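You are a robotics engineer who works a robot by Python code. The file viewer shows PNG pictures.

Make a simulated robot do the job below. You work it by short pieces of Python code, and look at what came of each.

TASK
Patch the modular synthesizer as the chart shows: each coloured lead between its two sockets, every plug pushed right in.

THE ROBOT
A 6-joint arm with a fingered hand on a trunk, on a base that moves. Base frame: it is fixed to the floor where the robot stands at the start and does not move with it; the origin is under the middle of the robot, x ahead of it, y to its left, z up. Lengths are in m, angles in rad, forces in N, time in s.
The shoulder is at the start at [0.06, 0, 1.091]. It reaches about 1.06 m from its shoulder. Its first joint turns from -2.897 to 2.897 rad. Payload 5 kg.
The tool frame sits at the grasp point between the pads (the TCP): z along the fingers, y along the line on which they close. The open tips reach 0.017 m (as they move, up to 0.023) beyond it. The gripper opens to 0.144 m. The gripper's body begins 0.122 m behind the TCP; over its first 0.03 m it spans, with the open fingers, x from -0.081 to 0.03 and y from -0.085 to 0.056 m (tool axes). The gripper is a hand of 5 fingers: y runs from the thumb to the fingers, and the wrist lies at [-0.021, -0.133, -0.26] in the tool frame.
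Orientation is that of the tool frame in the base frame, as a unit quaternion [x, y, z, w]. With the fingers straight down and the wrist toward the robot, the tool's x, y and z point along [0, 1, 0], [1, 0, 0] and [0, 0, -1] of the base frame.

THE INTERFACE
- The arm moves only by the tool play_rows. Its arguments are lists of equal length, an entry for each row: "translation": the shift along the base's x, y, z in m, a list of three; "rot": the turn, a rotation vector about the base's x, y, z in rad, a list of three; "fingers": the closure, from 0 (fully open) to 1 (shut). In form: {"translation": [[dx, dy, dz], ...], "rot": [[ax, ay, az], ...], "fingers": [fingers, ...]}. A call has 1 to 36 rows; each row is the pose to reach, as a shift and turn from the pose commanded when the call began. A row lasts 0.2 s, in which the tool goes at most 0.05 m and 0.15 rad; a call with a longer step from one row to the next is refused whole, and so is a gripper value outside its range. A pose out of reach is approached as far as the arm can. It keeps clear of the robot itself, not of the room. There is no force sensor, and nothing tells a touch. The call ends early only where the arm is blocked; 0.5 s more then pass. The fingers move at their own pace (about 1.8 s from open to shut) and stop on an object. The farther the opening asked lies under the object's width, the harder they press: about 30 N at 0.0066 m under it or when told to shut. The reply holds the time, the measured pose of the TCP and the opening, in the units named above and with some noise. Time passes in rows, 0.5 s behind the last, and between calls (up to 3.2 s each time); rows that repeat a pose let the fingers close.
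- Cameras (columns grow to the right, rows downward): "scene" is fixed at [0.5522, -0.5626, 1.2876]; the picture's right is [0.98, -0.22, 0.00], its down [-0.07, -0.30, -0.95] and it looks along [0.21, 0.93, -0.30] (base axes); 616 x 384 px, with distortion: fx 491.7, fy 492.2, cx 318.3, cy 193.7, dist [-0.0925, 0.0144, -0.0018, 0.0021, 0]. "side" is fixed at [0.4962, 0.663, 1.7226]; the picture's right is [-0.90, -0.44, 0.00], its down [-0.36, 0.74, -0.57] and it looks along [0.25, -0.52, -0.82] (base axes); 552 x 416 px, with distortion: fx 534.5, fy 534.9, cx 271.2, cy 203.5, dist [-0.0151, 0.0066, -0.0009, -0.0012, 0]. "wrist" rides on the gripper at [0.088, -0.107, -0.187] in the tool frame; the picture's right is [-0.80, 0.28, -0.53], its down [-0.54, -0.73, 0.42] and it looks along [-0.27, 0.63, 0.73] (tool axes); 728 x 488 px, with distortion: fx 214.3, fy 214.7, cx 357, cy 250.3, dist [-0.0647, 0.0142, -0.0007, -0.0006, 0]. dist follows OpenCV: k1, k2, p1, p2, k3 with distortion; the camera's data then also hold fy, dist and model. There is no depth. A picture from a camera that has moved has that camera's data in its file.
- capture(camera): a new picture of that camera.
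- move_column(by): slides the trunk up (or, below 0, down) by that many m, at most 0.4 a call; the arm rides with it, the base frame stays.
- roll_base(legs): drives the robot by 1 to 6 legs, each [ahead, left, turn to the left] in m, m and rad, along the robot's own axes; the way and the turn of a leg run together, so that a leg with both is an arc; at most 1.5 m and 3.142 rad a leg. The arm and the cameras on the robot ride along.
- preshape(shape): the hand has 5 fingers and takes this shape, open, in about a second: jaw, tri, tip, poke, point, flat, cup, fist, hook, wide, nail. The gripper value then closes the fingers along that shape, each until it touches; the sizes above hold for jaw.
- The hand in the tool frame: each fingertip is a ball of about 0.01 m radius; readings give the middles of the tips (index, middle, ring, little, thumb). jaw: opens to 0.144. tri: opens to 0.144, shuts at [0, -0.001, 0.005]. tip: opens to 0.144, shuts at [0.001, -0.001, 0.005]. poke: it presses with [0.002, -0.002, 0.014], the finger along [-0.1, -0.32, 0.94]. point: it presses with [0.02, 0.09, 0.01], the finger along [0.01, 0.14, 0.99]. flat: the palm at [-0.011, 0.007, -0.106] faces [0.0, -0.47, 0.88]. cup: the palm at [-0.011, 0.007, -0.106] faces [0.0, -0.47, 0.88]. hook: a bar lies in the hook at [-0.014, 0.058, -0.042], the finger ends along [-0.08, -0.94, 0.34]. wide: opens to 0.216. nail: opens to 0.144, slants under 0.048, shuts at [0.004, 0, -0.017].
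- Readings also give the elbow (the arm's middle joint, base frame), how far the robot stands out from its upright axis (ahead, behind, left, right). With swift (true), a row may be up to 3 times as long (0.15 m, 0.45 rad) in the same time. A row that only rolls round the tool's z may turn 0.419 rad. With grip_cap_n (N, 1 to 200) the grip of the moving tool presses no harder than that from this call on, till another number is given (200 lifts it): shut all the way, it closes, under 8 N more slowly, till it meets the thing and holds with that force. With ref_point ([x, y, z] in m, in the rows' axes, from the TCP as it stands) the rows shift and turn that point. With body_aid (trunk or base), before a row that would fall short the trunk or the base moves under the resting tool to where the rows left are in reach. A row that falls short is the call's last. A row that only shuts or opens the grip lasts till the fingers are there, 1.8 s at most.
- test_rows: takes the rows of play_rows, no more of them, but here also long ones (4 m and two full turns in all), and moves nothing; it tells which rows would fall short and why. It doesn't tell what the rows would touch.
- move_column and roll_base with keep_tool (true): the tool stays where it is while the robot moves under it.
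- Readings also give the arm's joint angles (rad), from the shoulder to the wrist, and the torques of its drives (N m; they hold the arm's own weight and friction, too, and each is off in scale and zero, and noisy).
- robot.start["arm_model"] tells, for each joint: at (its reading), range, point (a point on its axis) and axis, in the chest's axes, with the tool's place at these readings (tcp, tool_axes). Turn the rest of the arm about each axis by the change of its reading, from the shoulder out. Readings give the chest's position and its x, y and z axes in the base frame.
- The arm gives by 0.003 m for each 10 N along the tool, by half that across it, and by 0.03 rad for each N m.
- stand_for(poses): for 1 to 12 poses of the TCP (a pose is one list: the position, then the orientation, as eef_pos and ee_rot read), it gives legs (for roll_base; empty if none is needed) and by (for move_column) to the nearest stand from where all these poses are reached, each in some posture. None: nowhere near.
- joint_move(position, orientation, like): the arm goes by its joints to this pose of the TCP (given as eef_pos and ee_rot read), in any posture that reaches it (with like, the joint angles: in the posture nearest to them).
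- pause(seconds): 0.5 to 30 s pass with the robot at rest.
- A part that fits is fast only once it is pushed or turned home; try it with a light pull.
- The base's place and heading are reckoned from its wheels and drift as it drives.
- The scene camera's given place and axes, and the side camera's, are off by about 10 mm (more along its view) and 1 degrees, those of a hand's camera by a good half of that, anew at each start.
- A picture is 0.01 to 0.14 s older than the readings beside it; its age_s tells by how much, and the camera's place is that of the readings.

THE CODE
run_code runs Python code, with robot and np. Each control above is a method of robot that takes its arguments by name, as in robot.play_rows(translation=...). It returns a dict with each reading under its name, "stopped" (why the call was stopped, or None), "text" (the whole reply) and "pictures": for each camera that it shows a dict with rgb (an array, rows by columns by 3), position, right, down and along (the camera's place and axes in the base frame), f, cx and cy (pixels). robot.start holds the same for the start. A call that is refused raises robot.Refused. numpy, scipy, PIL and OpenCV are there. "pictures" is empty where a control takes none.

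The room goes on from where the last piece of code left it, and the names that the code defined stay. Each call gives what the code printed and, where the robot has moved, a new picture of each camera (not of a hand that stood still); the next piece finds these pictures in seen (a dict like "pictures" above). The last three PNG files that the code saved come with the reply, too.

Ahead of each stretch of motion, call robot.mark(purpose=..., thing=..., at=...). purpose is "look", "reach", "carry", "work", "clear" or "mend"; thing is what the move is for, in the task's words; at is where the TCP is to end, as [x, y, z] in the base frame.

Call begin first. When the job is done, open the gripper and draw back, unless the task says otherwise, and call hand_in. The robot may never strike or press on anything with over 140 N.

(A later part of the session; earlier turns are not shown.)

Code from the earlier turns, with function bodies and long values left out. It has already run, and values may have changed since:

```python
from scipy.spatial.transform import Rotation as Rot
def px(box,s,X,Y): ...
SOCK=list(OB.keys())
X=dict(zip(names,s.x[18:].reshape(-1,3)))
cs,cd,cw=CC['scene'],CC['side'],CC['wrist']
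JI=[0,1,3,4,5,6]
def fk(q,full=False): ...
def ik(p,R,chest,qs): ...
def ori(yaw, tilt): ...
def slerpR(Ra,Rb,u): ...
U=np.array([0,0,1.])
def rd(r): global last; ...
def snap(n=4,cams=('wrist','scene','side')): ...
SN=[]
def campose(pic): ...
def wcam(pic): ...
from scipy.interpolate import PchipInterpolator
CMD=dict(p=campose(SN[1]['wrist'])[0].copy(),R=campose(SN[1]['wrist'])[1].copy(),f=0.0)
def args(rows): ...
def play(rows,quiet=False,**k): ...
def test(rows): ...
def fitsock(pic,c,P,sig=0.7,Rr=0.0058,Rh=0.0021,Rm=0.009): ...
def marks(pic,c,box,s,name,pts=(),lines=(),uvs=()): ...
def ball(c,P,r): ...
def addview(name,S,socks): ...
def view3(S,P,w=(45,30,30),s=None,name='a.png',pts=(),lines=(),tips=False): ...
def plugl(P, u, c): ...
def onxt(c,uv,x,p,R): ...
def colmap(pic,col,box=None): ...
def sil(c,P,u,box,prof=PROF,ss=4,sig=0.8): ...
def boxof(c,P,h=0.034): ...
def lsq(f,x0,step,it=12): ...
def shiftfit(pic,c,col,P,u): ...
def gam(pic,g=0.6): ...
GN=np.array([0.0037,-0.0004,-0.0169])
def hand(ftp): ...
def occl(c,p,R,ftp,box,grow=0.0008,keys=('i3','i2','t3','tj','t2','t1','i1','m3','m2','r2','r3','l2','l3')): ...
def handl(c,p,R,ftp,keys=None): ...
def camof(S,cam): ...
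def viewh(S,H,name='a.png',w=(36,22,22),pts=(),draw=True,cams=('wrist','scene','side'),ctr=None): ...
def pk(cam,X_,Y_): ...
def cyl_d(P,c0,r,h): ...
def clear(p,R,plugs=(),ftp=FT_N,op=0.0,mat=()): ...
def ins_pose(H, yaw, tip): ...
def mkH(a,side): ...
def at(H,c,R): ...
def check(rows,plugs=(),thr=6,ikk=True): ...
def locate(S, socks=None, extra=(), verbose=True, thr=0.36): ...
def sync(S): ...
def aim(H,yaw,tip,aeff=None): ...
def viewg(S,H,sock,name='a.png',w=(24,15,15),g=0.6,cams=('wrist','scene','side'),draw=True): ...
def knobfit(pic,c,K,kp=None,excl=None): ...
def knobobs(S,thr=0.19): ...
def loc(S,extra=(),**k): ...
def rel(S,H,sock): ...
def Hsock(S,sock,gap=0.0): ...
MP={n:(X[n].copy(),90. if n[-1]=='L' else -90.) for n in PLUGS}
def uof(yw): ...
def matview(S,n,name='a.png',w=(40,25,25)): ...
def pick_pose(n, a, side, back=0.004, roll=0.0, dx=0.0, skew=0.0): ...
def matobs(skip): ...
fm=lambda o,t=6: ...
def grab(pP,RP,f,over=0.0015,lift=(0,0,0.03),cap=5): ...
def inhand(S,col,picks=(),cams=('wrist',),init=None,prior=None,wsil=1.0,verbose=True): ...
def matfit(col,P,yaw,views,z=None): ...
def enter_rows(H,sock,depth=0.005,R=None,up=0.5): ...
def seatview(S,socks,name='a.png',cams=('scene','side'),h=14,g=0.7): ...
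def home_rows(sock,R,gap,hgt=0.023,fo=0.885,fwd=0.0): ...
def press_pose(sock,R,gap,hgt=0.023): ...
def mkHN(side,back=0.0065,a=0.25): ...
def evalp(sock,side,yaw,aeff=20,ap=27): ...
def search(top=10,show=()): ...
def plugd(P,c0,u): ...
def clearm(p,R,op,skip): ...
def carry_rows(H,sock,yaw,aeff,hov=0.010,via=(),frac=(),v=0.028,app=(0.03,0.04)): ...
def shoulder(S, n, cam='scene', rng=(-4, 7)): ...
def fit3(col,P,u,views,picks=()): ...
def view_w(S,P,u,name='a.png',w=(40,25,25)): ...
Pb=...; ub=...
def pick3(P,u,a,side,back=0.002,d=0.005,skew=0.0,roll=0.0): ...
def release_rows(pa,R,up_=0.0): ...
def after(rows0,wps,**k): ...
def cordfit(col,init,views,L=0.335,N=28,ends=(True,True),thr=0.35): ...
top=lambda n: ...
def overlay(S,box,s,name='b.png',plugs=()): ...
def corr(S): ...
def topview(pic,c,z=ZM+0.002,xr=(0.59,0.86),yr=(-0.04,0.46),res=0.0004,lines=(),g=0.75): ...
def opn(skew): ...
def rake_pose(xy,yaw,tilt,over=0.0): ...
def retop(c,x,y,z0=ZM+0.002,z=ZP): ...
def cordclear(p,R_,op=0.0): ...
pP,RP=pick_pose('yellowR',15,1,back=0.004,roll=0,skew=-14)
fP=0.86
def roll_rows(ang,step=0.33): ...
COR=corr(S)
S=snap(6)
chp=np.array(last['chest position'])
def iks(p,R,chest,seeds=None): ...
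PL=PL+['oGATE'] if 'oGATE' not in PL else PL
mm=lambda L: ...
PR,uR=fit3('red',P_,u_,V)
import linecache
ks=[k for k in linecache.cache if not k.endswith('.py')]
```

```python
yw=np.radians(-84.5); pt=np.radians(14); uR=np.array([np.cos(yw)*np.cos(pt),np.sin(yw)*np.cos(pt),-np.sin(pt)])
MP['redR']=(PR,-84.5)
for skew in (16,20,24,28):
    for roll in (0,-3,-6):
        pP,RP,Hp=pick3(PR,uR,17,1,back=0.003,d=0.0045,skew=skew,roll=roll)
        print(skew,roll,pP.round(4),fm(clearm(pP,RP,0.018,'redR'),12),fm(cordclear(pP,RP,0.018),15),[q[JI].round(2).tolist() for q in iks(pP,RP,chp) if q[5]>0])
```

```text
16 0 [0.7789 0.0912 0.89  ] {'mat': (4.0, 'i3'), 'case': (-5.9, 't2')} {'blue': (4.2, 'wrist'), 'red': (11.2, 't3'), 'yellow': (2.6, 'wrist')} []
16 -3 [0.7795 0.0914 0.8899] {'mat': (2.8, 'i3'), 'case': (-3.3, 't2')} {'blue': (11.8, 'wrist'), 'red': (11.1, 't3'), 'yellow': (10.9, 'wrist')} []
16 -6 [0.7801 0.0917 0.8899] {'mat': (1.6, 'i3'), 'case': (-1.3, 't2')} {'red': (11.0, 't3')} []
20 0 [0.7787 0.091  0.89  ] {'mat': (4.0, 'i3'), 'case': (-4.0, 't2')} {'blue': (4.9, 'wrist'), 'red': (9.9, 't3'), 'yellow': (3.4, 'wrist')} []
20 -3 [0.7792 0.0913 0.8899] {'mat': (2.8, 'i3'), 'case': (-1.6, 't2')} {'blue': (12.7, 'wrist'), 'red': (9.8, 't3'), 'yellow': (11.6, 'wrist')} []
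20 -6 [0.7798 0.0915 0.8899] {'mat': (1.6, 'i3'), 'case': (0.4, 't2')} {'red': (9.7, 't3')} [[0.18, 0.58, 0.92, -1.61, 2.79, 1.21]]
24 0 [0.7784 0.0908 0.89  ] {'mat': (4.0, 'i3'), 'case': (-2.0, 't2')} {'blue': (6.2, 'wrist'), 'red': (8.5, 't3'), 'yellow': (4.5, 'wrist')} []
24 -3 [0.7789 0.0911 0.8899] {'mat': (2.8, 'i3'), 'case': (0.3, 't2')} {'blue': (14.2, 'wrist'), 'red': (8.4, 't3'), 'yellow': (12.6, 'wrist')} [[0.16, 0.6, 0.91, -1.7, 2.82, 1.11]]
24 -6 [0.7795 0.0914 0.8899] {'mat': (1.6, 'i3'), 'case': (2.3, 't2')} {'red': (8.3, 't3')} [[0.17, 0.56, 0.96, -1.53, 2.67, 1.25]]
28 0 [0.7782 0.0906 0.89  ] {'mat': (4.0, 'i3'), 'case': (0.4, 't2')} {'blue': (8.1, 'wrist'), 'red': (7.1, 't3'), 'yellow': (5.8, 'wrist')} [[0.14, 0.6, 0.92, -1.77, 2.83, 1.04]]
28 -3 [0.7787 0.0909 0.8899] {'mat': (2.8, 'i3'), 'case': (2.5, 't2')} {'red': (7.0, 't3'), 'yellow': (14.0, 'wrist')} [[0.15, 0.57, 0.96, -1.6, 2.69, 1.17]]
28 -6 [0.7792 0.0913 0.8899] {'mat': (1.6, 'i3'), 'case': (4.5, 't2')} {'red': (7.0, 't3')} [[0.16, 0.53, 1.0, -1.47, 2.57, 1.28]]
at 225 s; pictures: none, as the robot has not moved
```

```python
pP,RP,Hp=pick3(PR,uR,17,1,back=0.003,d=0.0045,skew=27,roll=-4.5); fP=0.862
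pa=campose(S['wrist'])[0]; print(pa,CMD['p'],S['p'],COR)
pa=S['p']*0.5+pa*0.5+COR; R=CMD['R'].copy(); bk=-R[:,2]
rows0=release_rows(pa,R)
hov=pP+[0,0,0.026]
w=[(pa+bk*0.018+[0,0,0.022],R,0.88),(pa+[-0.03,0.015,0.075],slerpR(R,RP,0.12),fP),((0.765,0.25,1.06),slerpR(R,RP,0.55),fP),(hov+[-0.018,0.005,0.06],slerpR(R,RP,0.95),fP),(hov,RP,fP)]
rows=after(rows0,w,v=[0.014,0.028,0.035,0.035,0.018],w=0.13)
check(rows0+rows,PL,thr=10)
q=np.array(last['joint angles'])
for k,(p_,R_,f_) in enumerate(rows0+rows):
    q,e=ik(p_,R_,chp,q); print(k,p_.round(3),q[JI].round(2),round(e,4),fm(cordclear(p_,R_,0.018),20))
test(rows0+rows)
```

```text
[0.8733 0.3604 0.9539] [0.8738 0.3612 0.9469] [0.8745 0.3603 0.9547] [0.0003 0.0001 0.001 ]
rows 32 near {'case': (5.2, 't3', 0), 'oGATE': (-0.9, 't3', 0)}
q end [ 0.16  0.57  0.88 -1.75  2.86  1.    0.  ] min|q6| 1.45 max step [0.06 0.04 0.08 0.09 0.14 0.11] ikerr 0.0399
0 [0.874 0.36  0.955] [-0.56  0.3   1.59 -1.84  1.45  0.09] 0.0 {'yellow': (18.1, 't3')}
1 [0.874 0.36  0.958] [-0.56  0.3   1.58 -1.84  1.45  0.08] 0.0 {'yellow': (15.9, 't3')}
2 [0.874 0.36  0.962] [-0.56  0.3   1.57 -1.84  1.45  0.07] 0.0 {'yellow': (13.8, 't3')}
3 [0.874 0.363 0.967] [-0.57  0.3   1.56 -1.84  1.46  0.06] 0.0 {'yellow': (12.9, 't3')}
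4 [0.874 0.367 0.97 ] [-0.57  0.3   1.55 -1.84  1.47  0.05] 0.0 {'yellow': (13.8, 't3')}
5 [0.872 0.375 0.977] [-0.59  0.31  1.52 -1.83  1.49  0.02] 0.0 {'yellow': (18.8, 't3')}
6 [0.868 0.377 0.992] [-0.6   0.33  1.47 -1.86  1.56  0.01] 0.0 {}
7 [0.858 0.377 1.013] [-0.61  0.36  1.39 -1.92  1.71 -0.01] 0.0 {}
8 [0.846 0.376 1.029] [-0.62  0.39  1.31 -1.98  1.85 -0.03] 0.0 {}
9 [0.836 0.373 1.035] [-0.62  0.43  1.24 -2.05  1.98 -0.03] 0.0 {}
10 [0.825 0.366 1.041] [-0.61  0.45  1.18 -2.12  2.11 -0.03] 0.0 {}
11 [0.815 0.356 1.045] [-0.6   0.47  1.14 -2.19  2.23 -0.04] 0.0 {}
12 [0.804 0.343 1.049] [-0.58  0.48  1.1  -2.26  2.35 -0.06] 0.0 {}
13 [0.794 0.328 1.053] [-0.55  0.49  1.06 -2.33  2.47 -0.07] 0.0 {}
14 [0.784 0.311 1.055] [-0.51  0.5   1.03 -2.41  2.6  -0.1 ] 0.0 {}
15 [0.776 0.294 1.058] [-0.48  0.5   0.99 -2.51  2.73 -0.15] 0.0 {}
16 [0.77  0.277 1.059] [-0.43  0.51  0.97 -2.6   2.86 -0.2 ] 0.0027 {}
17 [0.766 0.26  1.06 ] [-0.39  0.48  0.98 -2.56  2.86 -0.11] 0.0148 {}
18 [0.765 0.245 1.06 ] [-0.34  0.46  0.99 -2.51  2.86 -0.01] 0.0259 {}
19 [0.764 0.227 1.057] [-0.29  0.44  0.99 -2.45  2.86  0.08] 0.0337 {}
20 [0.763 0.206 1.051] [-0.23  0.43  1.   -2.39  2.86  0.18] 0.0382 {}
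21 [0.763 0.183 1.043] [-0.17  0.43  0.99 -2.32  2.86  0.28] 0.0399 {}
22 [0.762 0.161 1.033] [-0.11  0.43  0.99 -2.24  2.86  0.38] 0.0394 {}
23 [0.762 0.14  1.021] [-0.05  0.43  0.98 -2.17  2.86  0.48] 0.0375 {}
24 [0.761 0.122 1.009] [ 0.01  0.44  0.97 -2.09  2.86  0.58] 0.0346 {}
25 [0.761 0.107 0.996] [ 0.06  0.45  0.96 -2.    2.86  0.68] 0.0308 {}
26 [0.761 0.098 0.983] [ 0.1   0.46  0.95 -1.91  2.86  0.79] 0.0261 {}
27 [0.762 0.095 0.969] [ 0.13  0.47  0.94 -1.85  2.86  0.87] 0.0204 {}
28 [0.765 0.093 0.954] [ 0.14  0.49  0.93 -1.82  2.86  0.91] 0.014 {}
29 [0.772 0.092 0.936] [ 0.15  0.53  0.91 -1.79  2.86  0.95] 0.0075 {}
30 [0.777 0.091 0.922] [ 0.16  0.56  0.89 -1.76  2.86  0.98] 0.0025 {}
31 [0.779 0.091 0.916] [ 0.16  0.57  0.88 -1.75  2.86  1.  ] 0.0005 {}
would fall short: row 18, 19, 20, 21, 22, 23, 24, 25, 26, 27, 28, 29, 30, 31, 32 (row 18: joint 5 at its end (1 is at the shoulder); short by 0.016 m and 0.14 rad; another posture of the arm reaches the last pose; with body_aid the robot looks for a place from which the rows are in reach)
fingertips at the last pose, as now bent (base frame): [[0.773, 0.08, 0.932], [0.769, 0.101, 1.0], [0.757, 0.123, 1.009], [0.749, 0.139, 1.015], [0.79, 0.096, 0.936]]
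at 225 s; pictures: scene, wrist, side
```

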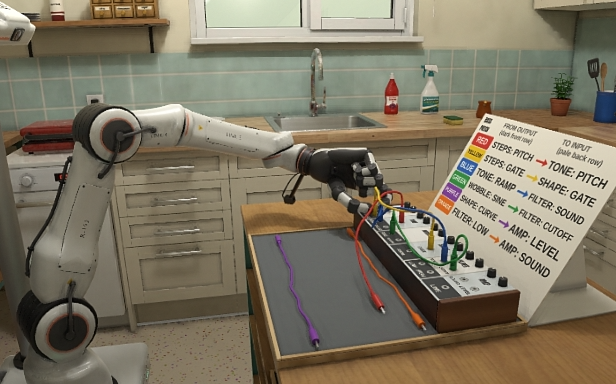

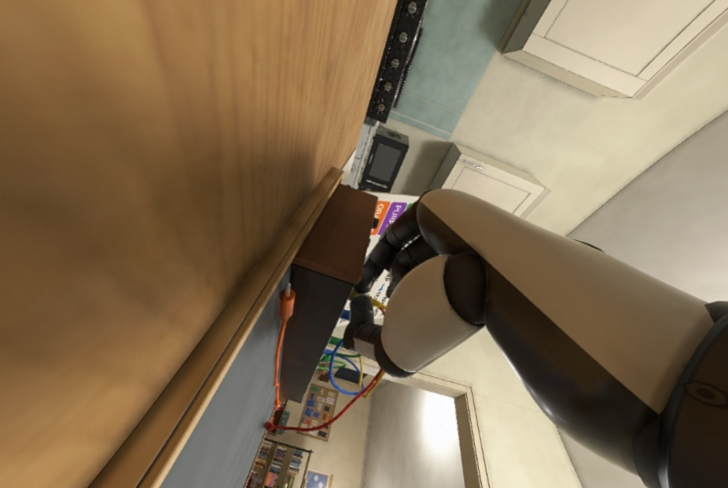

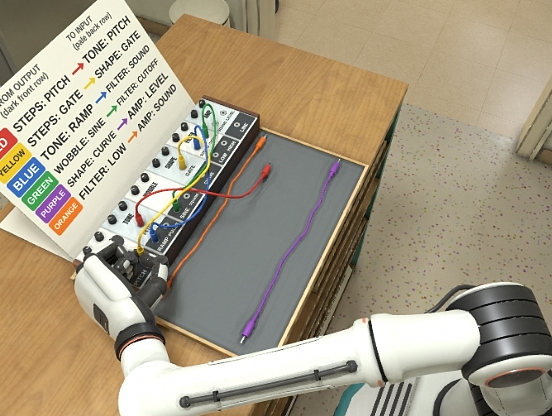

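```python
def jpath(wps,q_start,p0=None,R0=None,f0=None,v=0.035,w=0.125,ease=(True,True),dq=0.24,ret=False):
    # rows along a smooth joint-space curve through the poses
    chp=np.array(last['chest position']); P=[(CMD['p'] if p0 is None else p0,CMD['R'] if R0 is None else R0,CMD['f'] if f0 is None else f0)]+list(wps); Q=[]; q=np.array(q_start)
    for k,wp in enumerate(P):
        if len(wp)>3: q=np.array(wp[3])
        q,e=ik(np.array(wp[0],float),wp[1],chp,q); Q.append(q)
        if e>1e-4: print('ik fails at',k,e,q.round(2))
    Q=np.array(Q); vs=v if np.ndim(v) else [v]*len(wps); F=[a[2] for a in P]
    def pr(q): p_,R_=fk(q); return p_+chp,R_
    def cost(a,b,vv): (p1,R1),(p2,R2)=pr(a),pr(b); return max(np.linalg.norm(p2-p1)/vv,Rot.from_matrix(R2@R1.T).magnitude()/w,np.abs(b-a).max()/dq)
    s=np.r_[0,np.cumsum([max(cost(Q[i],Q[i+1],vs[i]),0.3) for i in range(len(wps))])]; ip=PchipInterpolator(s,Q)
    uu=np.linspace(0,s[-1],400); qq=ip(uu); seg=np.clip(np.searchsorted(s,uu[1:]-1e-9)-1,0,len(wps)-1); vv=np.array(vs)[seg]
    vv=np.convolve(np.r_[[vv[0]]*15,vv,[vv[-1]]*15],np.ones(31)/31,'valid')
    c=np.r_[0,np.cumsum([cost(qq[i],qq[i+1],vv[i]) for i in range(399)])]; L=c[-1]
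    n=max(2,int(np.ceil(L+sum(ease)))); sp=np.ones(n)
    if n>=4:
        if ease[0]: sp[:2]=(0.3,0.75)
        if ease[1]: sp[-2:]=(0.75,0.3)
    u=np.interp(np.cumsum(sp)/sp.sum()*L,c,uu)
    rows=[(*pr(ip(x)),float(np.interp(x,s,F))) for x in u]
    return (rows,ip(u)) if ret else rows
def show(rows,qs=None,op=0.018,thr=20):
    q=np.array(last['joint angles']); chp=np.array(last['chest position'])
    for k,(p_,R_,f_) in enumerate(rows):
        if qs is None: q,e=ik(p_,R_,chp,q)
        else: q,e=qs[k],0
        print(k,p_.round(3),round(f_,2),q[JI].round(2),round(e,4),fm(cordclear(p_,R_,op if f_<0.95 else 0),thr),fm(clear(p_,R_,PL,op=op if f_<0.95 else 0),8))
pP,RP,Hp=pick3(PR,uR,17,1,back=0.003,d=0.0045,skew=28,roll=-5.5); hov=pP+[0,0,0.025]
w=[(pa+bk*0.018+[0,0,0.022],R,0.88),(pa+[-0.035,0.01,0.07],ori(2,-58),fP),((0.76,0.26,1.04),ori(-55,-18),fP),(hov+[-0.016,0.008,0.05],ori(-132,2)@np.eye(3),fP),(hov,RP,fP)]
rows,qs=jpath(w,last['joint angles'],*rows0[-1],v=[0.014,0.028,0.035,0.035,0.018],w=0.135,ease=(False,True),ret=True)
show(rows,qs); test(rows0+rows)
```

```text
0 [0.872 0.375 0.972] 0.88 [-0.59  0.31  1.54 -1.84  1.47  0.04] 0 {'yellow': (18.8, 't3')} {}
1 [0.869 0.376 0.991] 0.88 [-0.59  0.31  1.49 -1.82  1.51 -0.02] 0 {} {}
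2 [0.855 0.373 1.011] 0.87 [-0.58  0.3   1.38 -1.72  1.58 -0.14] 0 {} {}
3 [0.839 0.37  1.025] 0.86 [-0.57  0.29  1.3  -1.63  1.66 -0.21] 0 {} {}
4 [0.826 0.36  1.032] 0.86 [-0.54  0.28  1.25 -1.6   1.74 -0.2 ] 0 {} {}
5 [0.815 0.348 1.036] 0.86 [-0.51  0.28  1.21 -1.58  1.81 -0.18] 0 {} {}
6 [0.805 0.335 1.038] 0.86 [-0.48  0.27  1.18 -1.56  1.87 -0.15] 0 {} {}
7 [0.796 0.321 1.039] 0.86 [-0.44  0.26  1.16 -1.55  1.93 -0.11] 0 {} {}
8 [0.788 0.308 1.039] 0.86 [-0.41  0.26  1.14 -1.54  1.99 -0.07] 0 {} {}
9 [0.781 0.295 1.039] 0.86 [-0.37  0.26  1.12 -1.53  2.04 -0.02] 0 {} {}
10 [0.774 0.283 1.039] 0.86 [-0.33  0.25  1.11 -1.52  2.09  0.03] 0 {} {}
11 [0.767 0.271 1.039] 0.86 [-0.29  0.25  1.09 -1.52  2.15  0.08] 0 {} {}
12 [0.761 0.262 1.04 ] 0.86 [-0.25  0.25  1.07 -1.52  2.21  0.13] 0 {} {}
13 [0.756 0.253 1.04 ] 0.86 [-0.22  0.25  1.05 -1.52  2.27  0.17] 0 {} {}
14 [0.752 0.243 1.039] 0.86 [-0.18  0.26  1.03 -1.54  2.34  0.22] 0 {} {}
15 [0.75  0.231 1.036] 0.86 [-0.15  0.28  1.02 -1.58  2.41  0.26] 0 {} {}
16 [0.749 0.219 1.031] 0.86 [-0.12  0.3   1.   -1.61  2.48  0.3 ] 0 {} {}
17 [0.75  0.205 1.025] 0.86 [-0.08  0.32  0.98 -1.66  2.55  0.35] 0 {} {}
18 [0.751 0.191 1.018] 0.86 [-0.05  0.34  0.96 -1.7   2.62  0.4 ] 0 {} {}
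19 [0.753 0.175 1.01 ] 0.86 [-0.02  0.37  0.95 -1.75  2.68  0.45] 0 {} {}
20 [0.756 0.158 1.   ] 0.86 [ 0.01  0.4   0.94 -1.79  2.74  0.5 ] 0 {} {}
21 [0.758 0.14  0.99 ] 0.86 [ 0.04  0.43  0.92 -1.83  2.78  0.57] 0 {} {}
22 [0.761 0.121 0.978] 0.86 [ 0.07  0.46  0.92 -1.86  2.82  0.64] 0 {} {}
23 [0.763 0.099 0.965] 0.86 [ 0.1   0.49  0.91 -1.88  2.84  0.74] 0 {} {}
24 [0.767 0.089 0.948] 0.86 [ 0.13  0.51  0.91 -1.83  2.83  0.85] 0 {} {}
25 [0.773 0.089 0.932] 0.86 [ 0.15  0.53  0.91 -1.75  2.8   0.96] 0 {} {}
26 [0.777 0.091 0.92 ] 0.86 [ 0.16  0.55  0.91 -1.68  2.78  1.04] 0 {} {}
27 [0.779 0.091 0.915] 0.86 [ 0.16  0.55  0.91 -1.65  2.77  1.08] 0 {} {'case': (6.2, 'tj')}
every row is in reach
fingertips at the last pose, as now bent (base frame): [[0.773, 0.08, 0.93], [0.767, 0.101, 0.998], [0.756, 0.122, 1.007], [0.747, 0.137, 1.014], [0.79, 0.096, 0.935]]
at 225 s; pictures: scene, wrist, side
```

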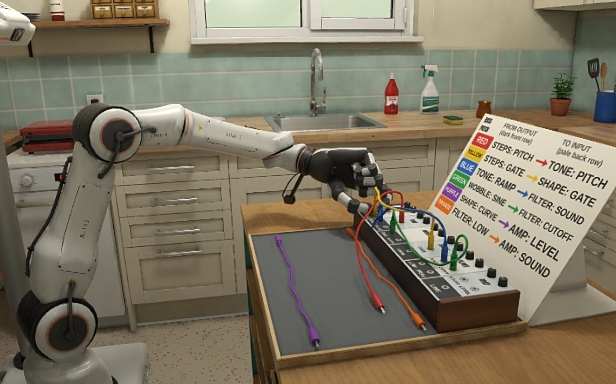

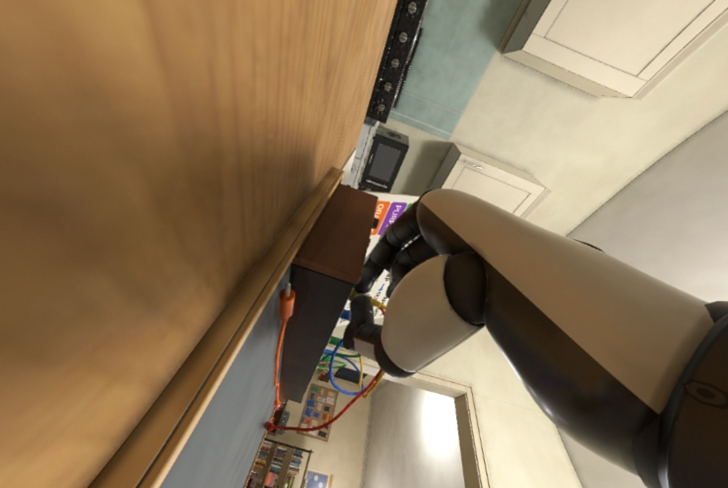

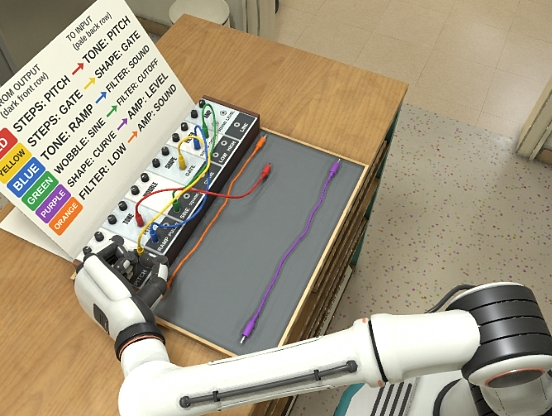

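```python
Rv=Rot.from_euler('z',18,degrees=True).as_matrix()@RP; Rv=Rot.from_rotvec(np.cross(Rv[:,1],U)*np.radians(-2)).as_matrix()@Rv
w[3]=(hov+[-0.016,0.008,0.05],Rv,fP)
rows,qs=jpath(w,last['joint angles'],*rows0[-1],v=[0.014,0.028,0.035,0.035,0.018],w=0.135,ease=(False,True),ret=True)
print(qs[:,5].max(),len(rows)); check(rows,PL,thr=6,ikk=False)
robot.mark(purpose='clear',thing='yellow plug in STEPS: GATE',at=rows[3][0].tolist())
r=play(rows0+rows[:4],quiet=True)
robot.mark(purpose='reach',thing='red lead, second plug',at=pP.tolist())
r=play(rows[4:])
S=snap(5); locate(S,socks=[n for n in SOCK if n not in PL],extra=knobobs(S))
print(shoulder(S,'oGATE'),shoulder(S,'oGATE','side'),shoulder(S,'oRAMP'),shoulder(S,'oRAMP','side'))
seatview(S,['oGATE','oRAMP','iPITCH'],'c.png')
view_w(S,PR,uR,w=(30,25,25))
p,R_=campose(S['wrist']); print(p-CMD['p']); view3(S,p+R_@GN,w=(30,25,25),tips=True,name='b.png')
```

```text
2.76702985161536 27
rows 27 near {}
t 233.0 rows 23 pos [0.7796 0.0901 0.9157] err mm [ 0.5 -1.1  0.8] rot err [ 0.001  0.001 -0.003] open 0.0195 idx [ 0.0039  0.0196 -0.0152] thumb [ 0.0031 -0.0228 -0.0178] q [0.166, 0.552, 0.0, 0.904, -1.669, 2.782, 1.061] chest [0.177, 0.2791, 0.8192]
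locate [-1.9 -0.6  0.1  0.  -0.7 -1.6] {'oLINE': [0.0, -0.0]}
(3.0, 1.0) (2.5, 19.4) (6.75, 2.7) (1.5, 20.8)
[-0.0008 -0.0002  0.0009]
at 233 s; pictures: scene, wrist, side, c.png, a.png, b.png
```

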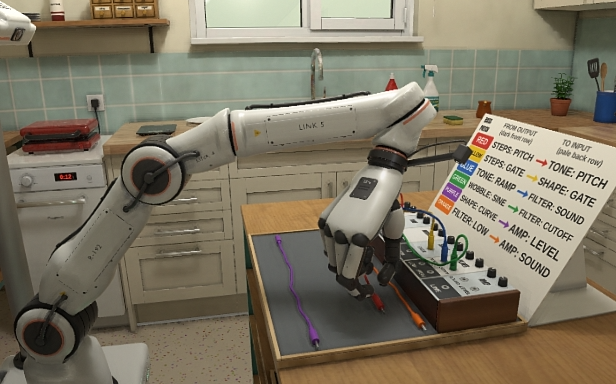

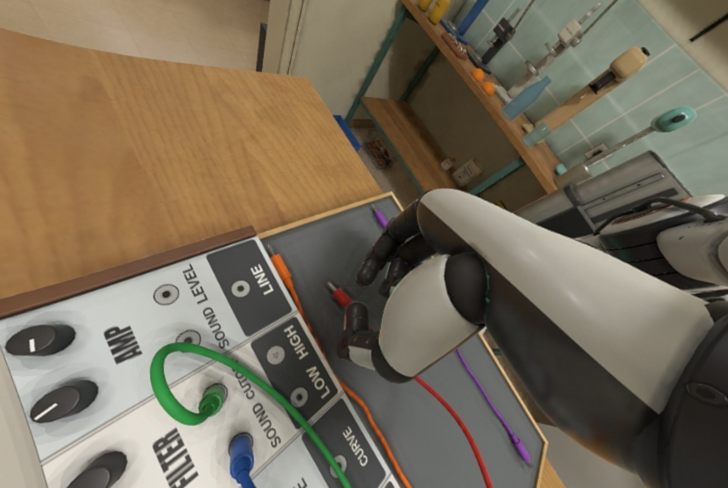

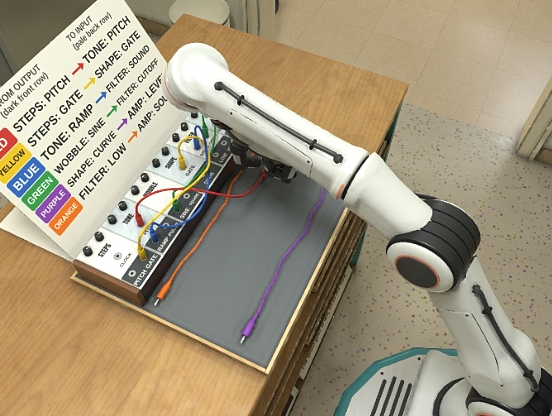

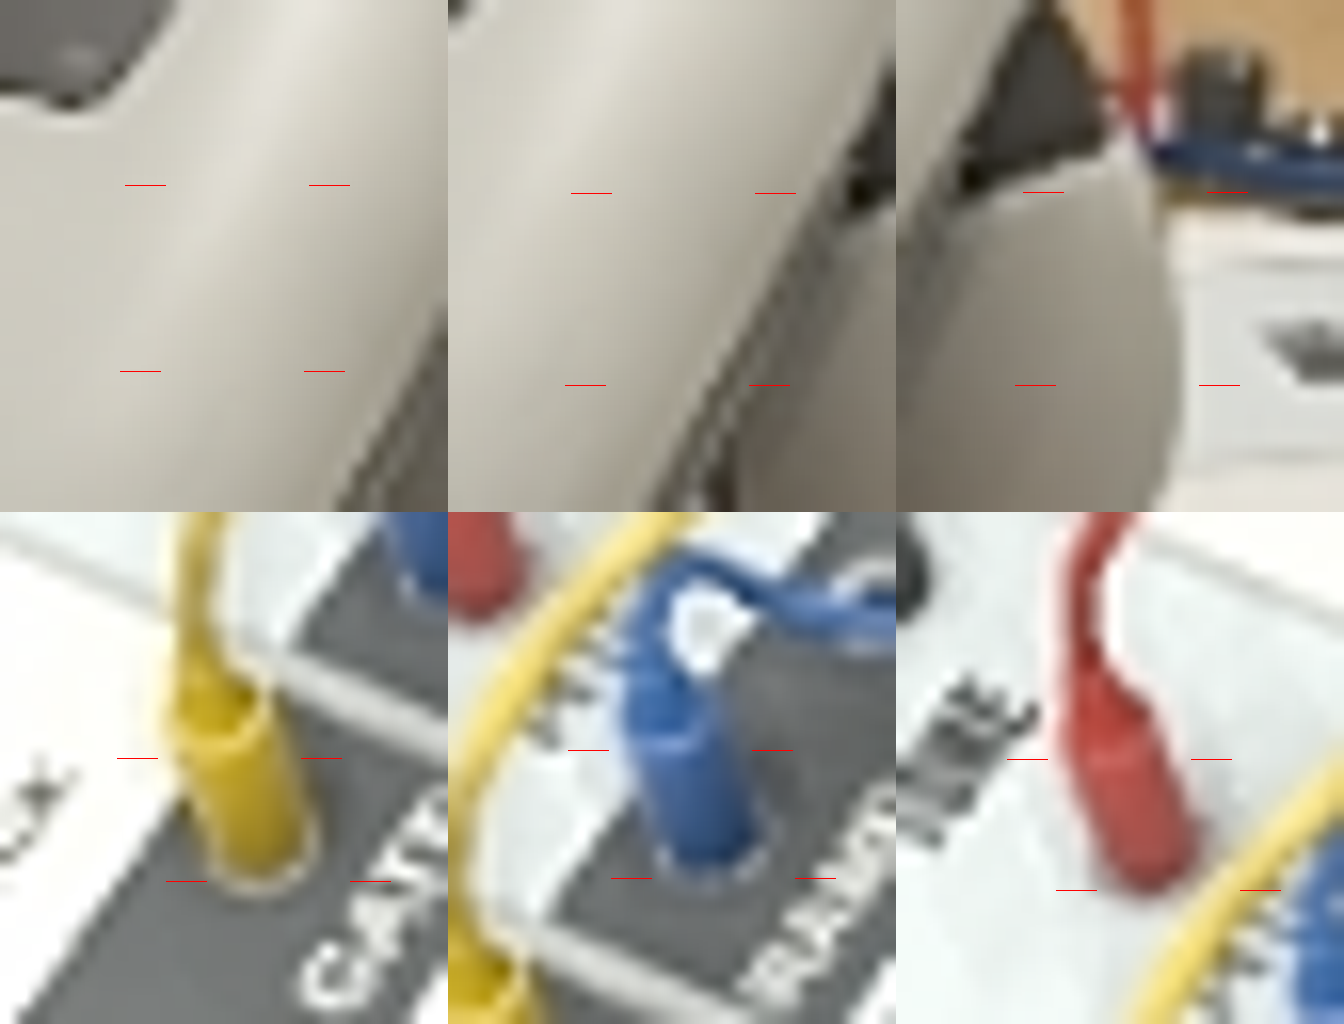

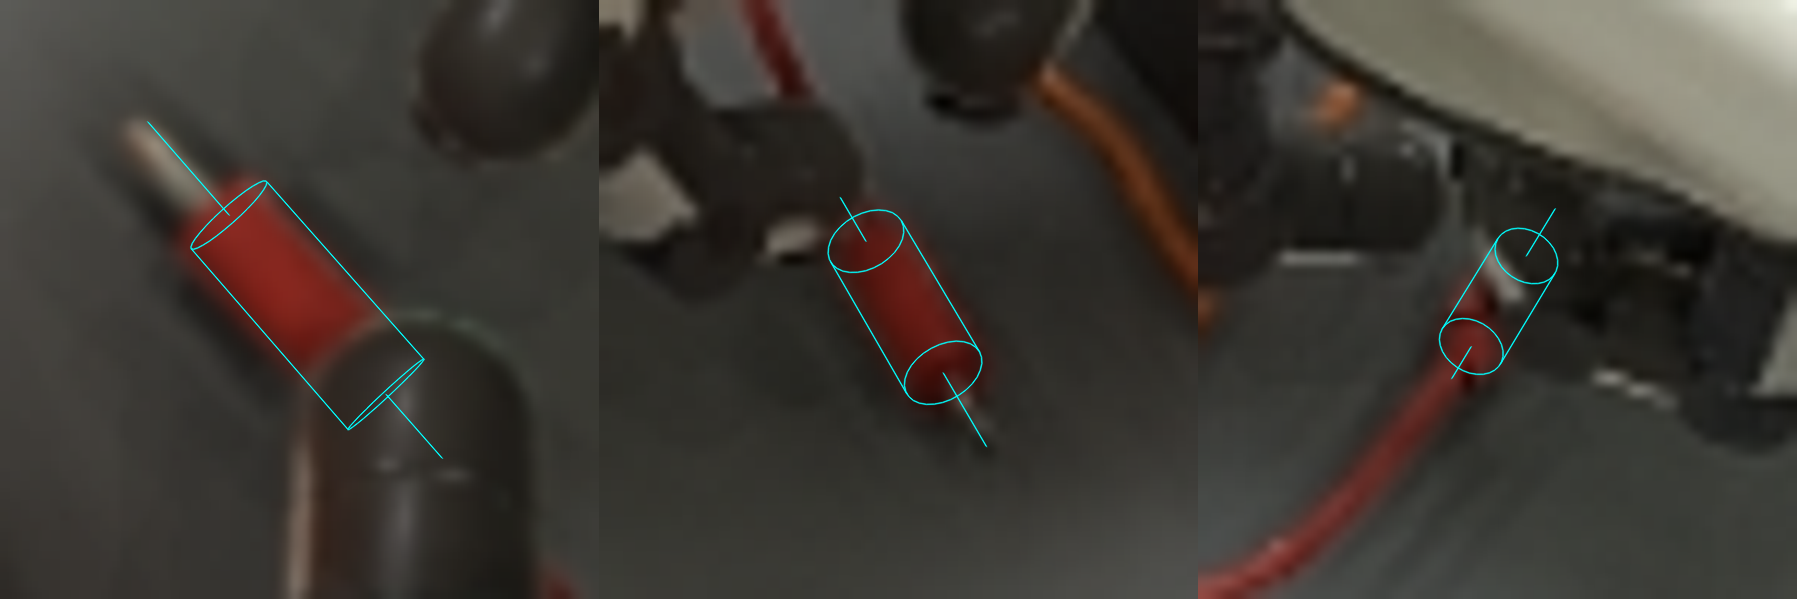

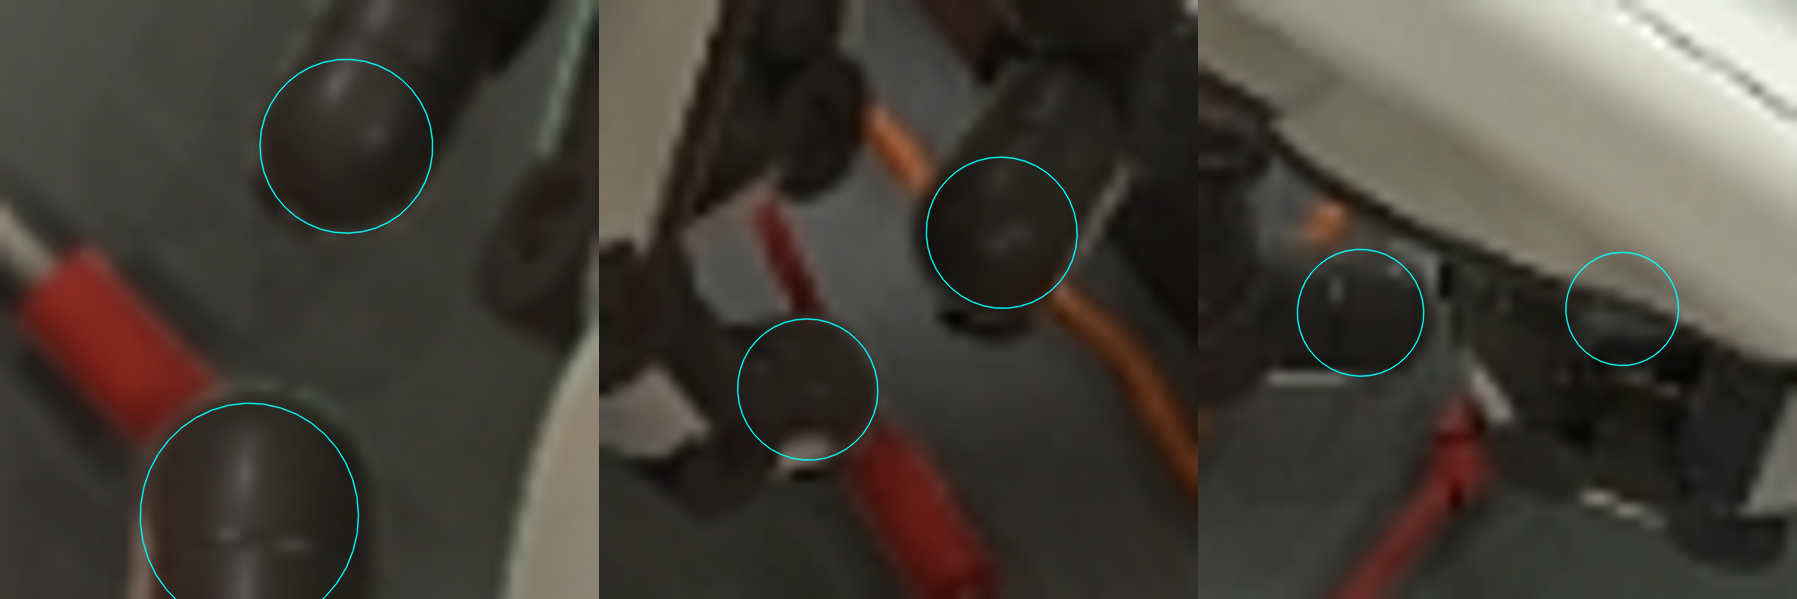

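```python
S['wrist'].update(S['wrist']['orig']); c=wcam(S['wrist']); print(campose(S['wrist'])[0],S['p'])
overlay(S,(0,230,420,488),4,'b.png',plugs=PL)
Pw,uw=fit3('red',PR,uR,[(S['wrist'],c),(S['scene'],cs)])
view_w(S,PR,uR,w=(30,25,25))
```

```text
[0.7802 0.0916 0.9157] [0.7796 0.0901 0.9157]
centre [0.7835 0.0856 0.8988] h 5.6 yaw -82.1 pitch -14.2 tip h -1.0 rms 0.242
at 233 s; pictures: b.png, a.png
```

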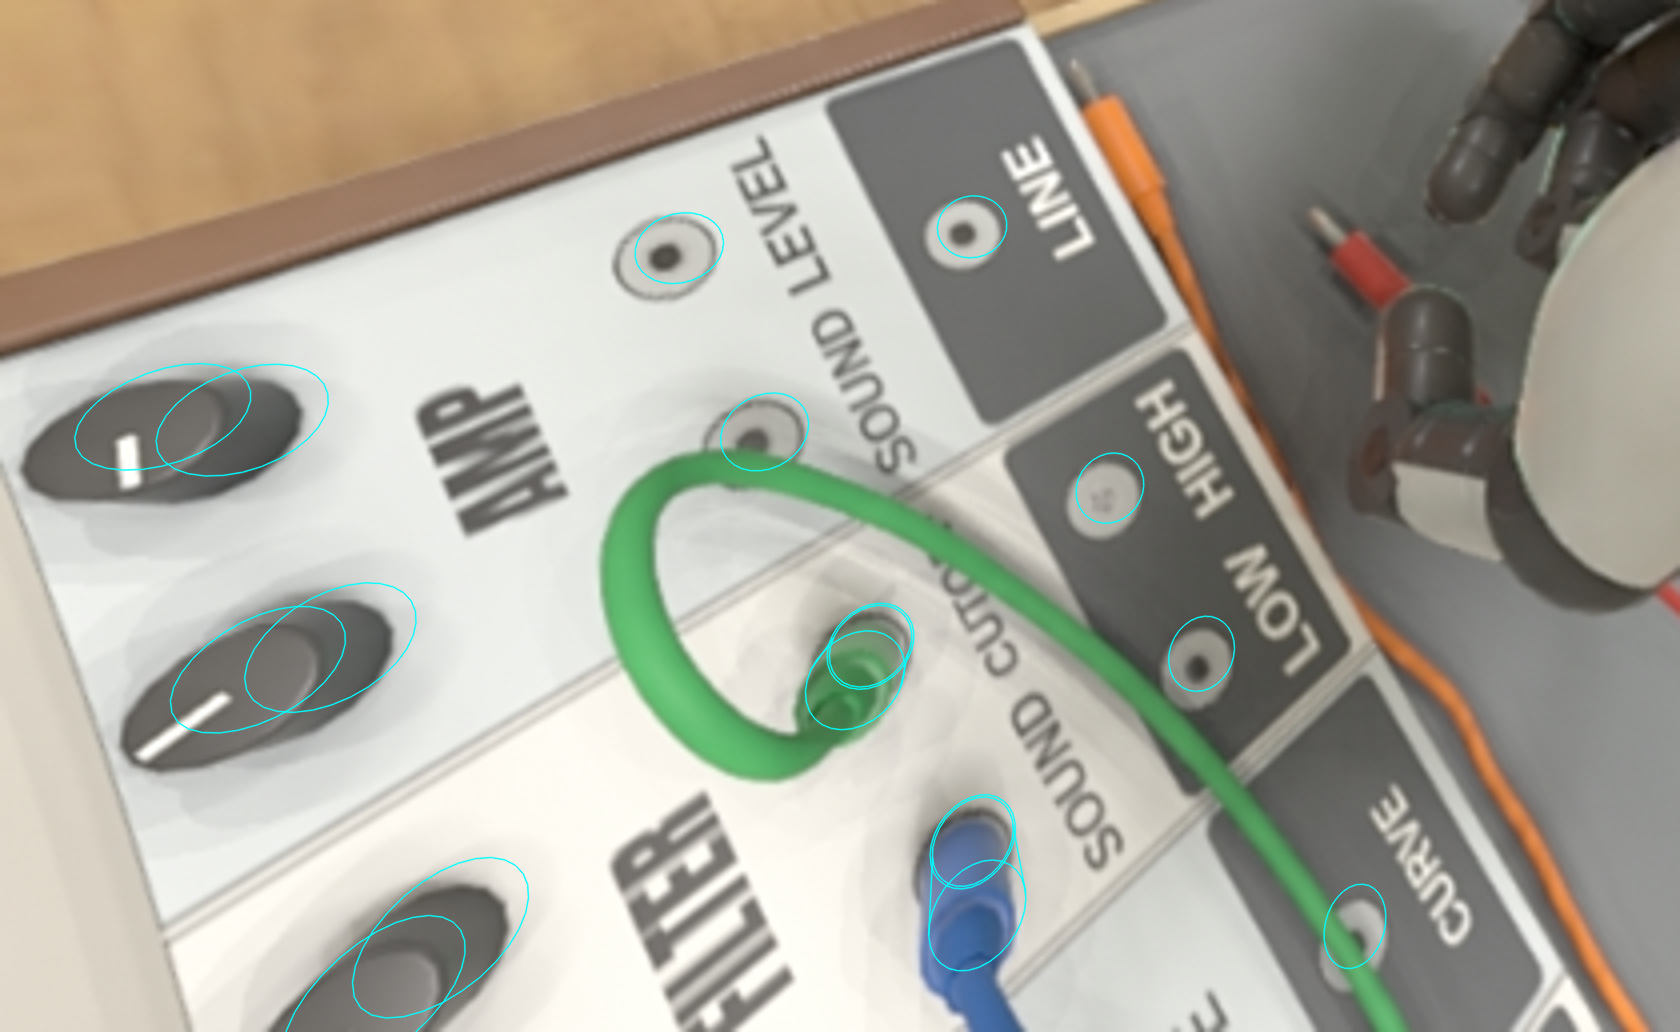

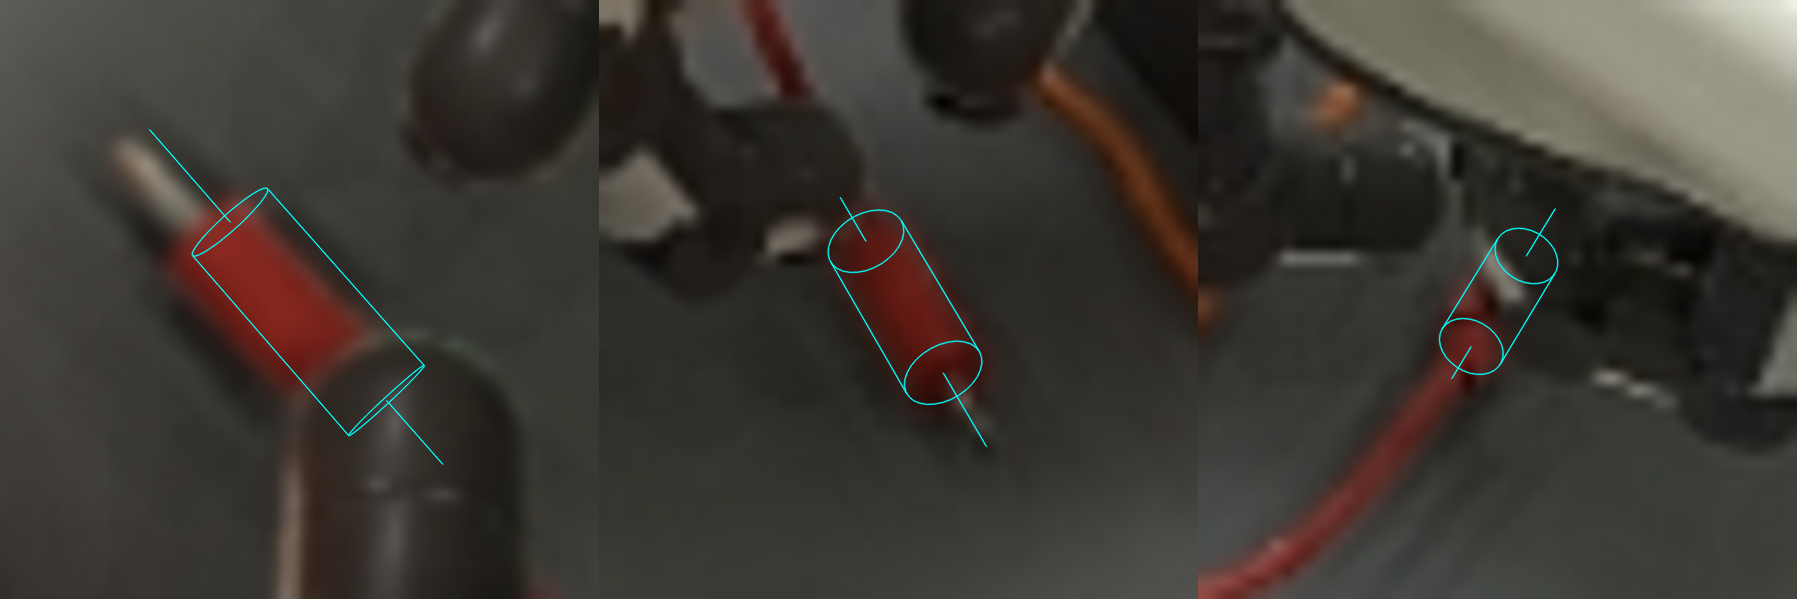

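```python
bx=(0,230,420,488); ob=[]
for n,uv in dict(iLEVEL=(666,257),oLINE=(962,234),oHIGH=(1103,499),oLOW=(1197,667),iASOUND=(753,443)).items(): ob.append((X[n],px(bx,4,*uv),0.35,n))
locate(S,socks=['oPITCH'],extra=ob); print(corr(S)*1e3,(campose(S['wrist'])[0]-CMD['p'])*1e3)
c=wcam(S['wrist'])
view_w(S,PR,uR,w=(30,25,25))
p,R_=campose(S['wrist']); view3(S,p+R_@GN,w=(30,25,25),tips=True,name='b.png')
Sright=S
```

```text
locate [-1.9 -0.8 -0.8 -0.1  0.8 -1.2] {'iLEVEL': [0.0, 0.0], 'oLINE': [0.4, 0.1], 'oHIGH': [0.1, -0.1], 'oLOW': [-0.2, -0.2], 'iASOUND': [-0.1, 0.1]}
[-1.9396 -0.8316 -0.7624] [-0.8284 -0.4675  0.0152]
at 233 s; pictures: a.png, b.png
```

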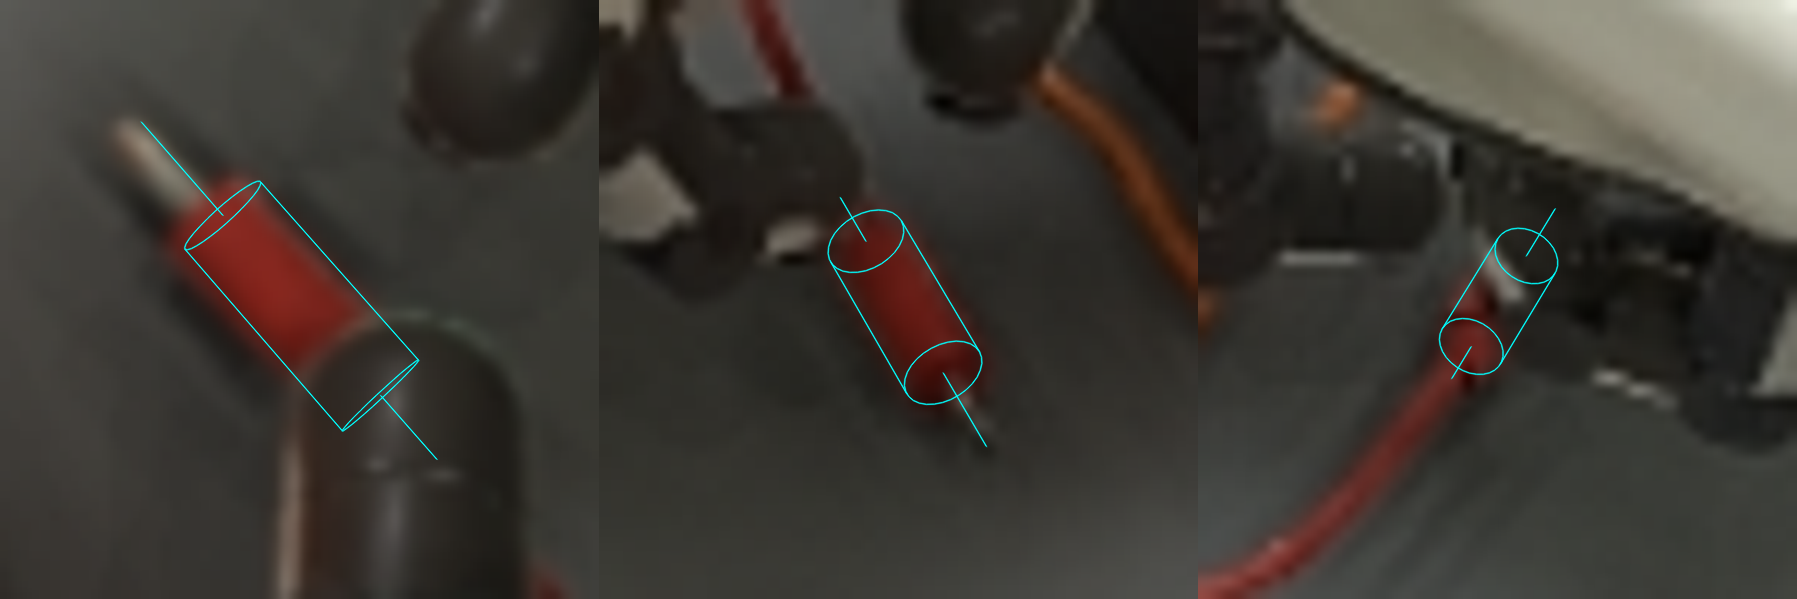

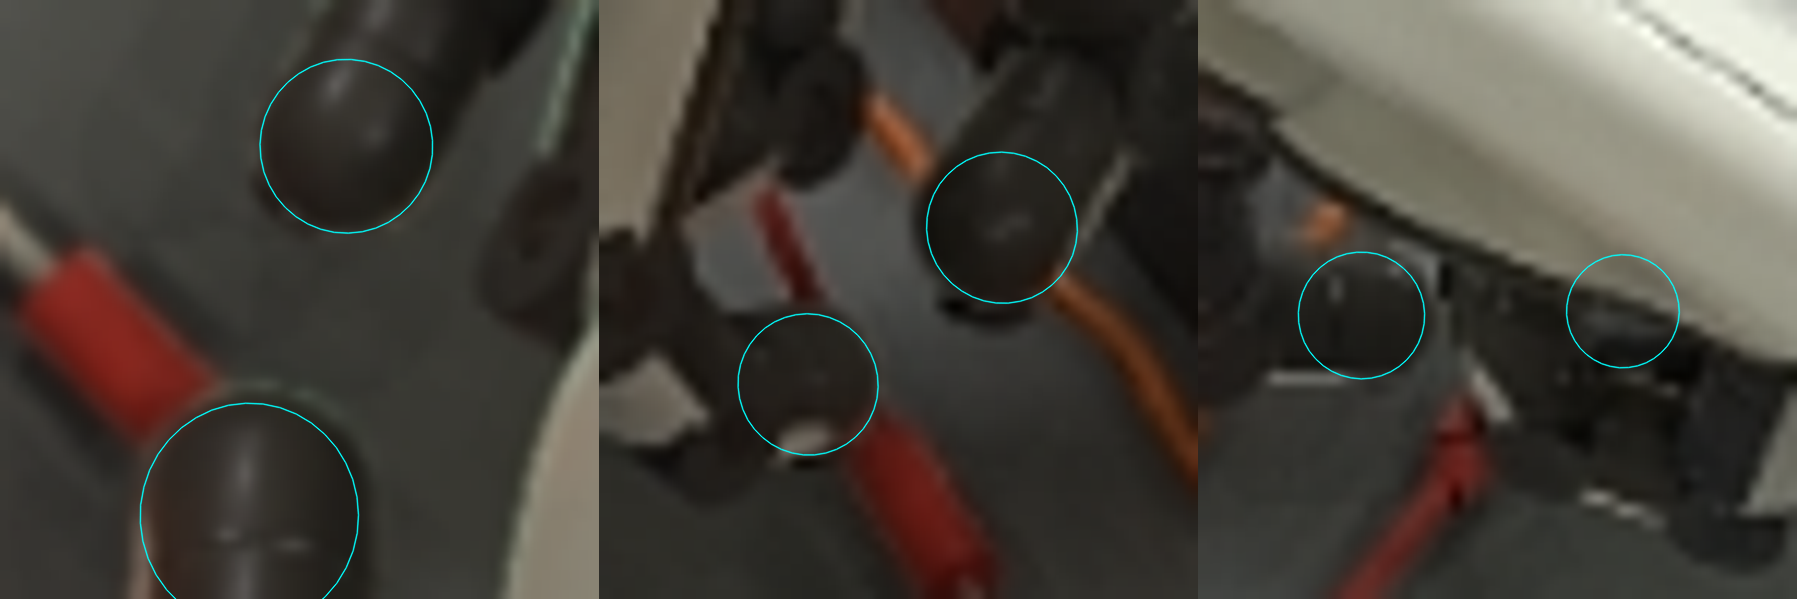

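```python
pP2=pP+[0.0017,-0.0003,-0.0006]
L=grab(pP2,RP,fP,over=0.0)
r=play([(CMD['p'],CMD['R'],1.0)]*2,grip_cap_n=15)
robot.mark(purpose='carry',thing='red lead, second plug, to STEPS: PITCH',at=(X['oPITCH']+[0,0,0.04]).tolist())
p=CMD['p'].copy(); Rz=lambda a:Rot.from_euler('z',a,degrees=True).as_matrix()
L=[(p+np.array([-0.012*k*k,0.008*k*k,0.032*k]),Rz(6*k*k)@RP,1.0) for k in (0.15,0.4,0.7,1.0)]
check(L,PL)
r=play(L)
S=snap(5)
H=inhand(S,'red',cams=('wrist',),init=(np.array([.004,-.0021,-.009]),np.array([.965,0.0,.26])))
viewg(S,H,'oPITCH',w=(24,20,18))
```

```text
t 234.5 rows 6 pos [0.7814 0.0877 0.8913] err mm [ 0.6 -3.2  2. ] rot err [ 0.001  0.001 -0.003] open 0.0195 idx [ 0.0039  0.0196 -0.0152] thumb [ 0.0031 -0.0228 -0.0178] q [0.169, 0.545, 0.0, 0.977, -1.51, 2.616, 1.236] chest [0.177, 0.279, 0.8192]
 torques [0.38, -30.78, -0.7, -14.69, -1.56, -0.81, 0.12]
t 235.6 rows 1 pos [0.7814 0.0877 0.8914] err mm [ 0.6 -3.2  2.1] rot err [ 0.001  0.001 -0.003] open 0.0057 idx [ 0.0045  0.0112 -0.0166] thumb [ 0.0034 -0.0148 -0.0184] q [0.169, 0.545, 0.0, 0.977, -1.51, 2.616, 1.236] chest [0.177, 0.279, 0.8192]
t 236.5 rows 2 pos [0.7814 0.0877 0.8914] err mm [ 0.6 -3.2  2.1] rot err [ 0.001  0.001 -0.003] open 0.0032 idx [ 0.005   0.01   -0.0159] thumb [ 0.0032 -0.0138 -0.0181] q [0.169, 0.545, 0.0, 0.977, -1.51, 2.616, 1.234] chest [0.177, 0.279, 0.8192]
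rows 4 near {}
q end [ 0.14  0.47  1.02 -1.53  2.6   1.15  0.  ] min|q6| 2.6 max step [0.01 0.04 0.04 0.03 0.04 0.04] ikerr 0.0
t 237.8 rows 4 pos [0.7699 0.0985 0.9224] err mm [ 1.1 -0.4  1.1] rot err [ 0.001  0.002 -0.007] open 0.0029 idx [ 0.005   0.01   -0.0159] thumb [ 0.0032 -0.0138 -0.0181] q [0.148, 0.476, 0.0, 1.004, -1.552, 2.625, 1.127] chest [0.177, 0.2791, 0.8192]
centre [ 2.1 -0.8 -6.1] a 22.0 b 6.4 tip [27.   2.2  3.9] pick res []
at 238 s; pictures: scene, wrist, side, a.png
```

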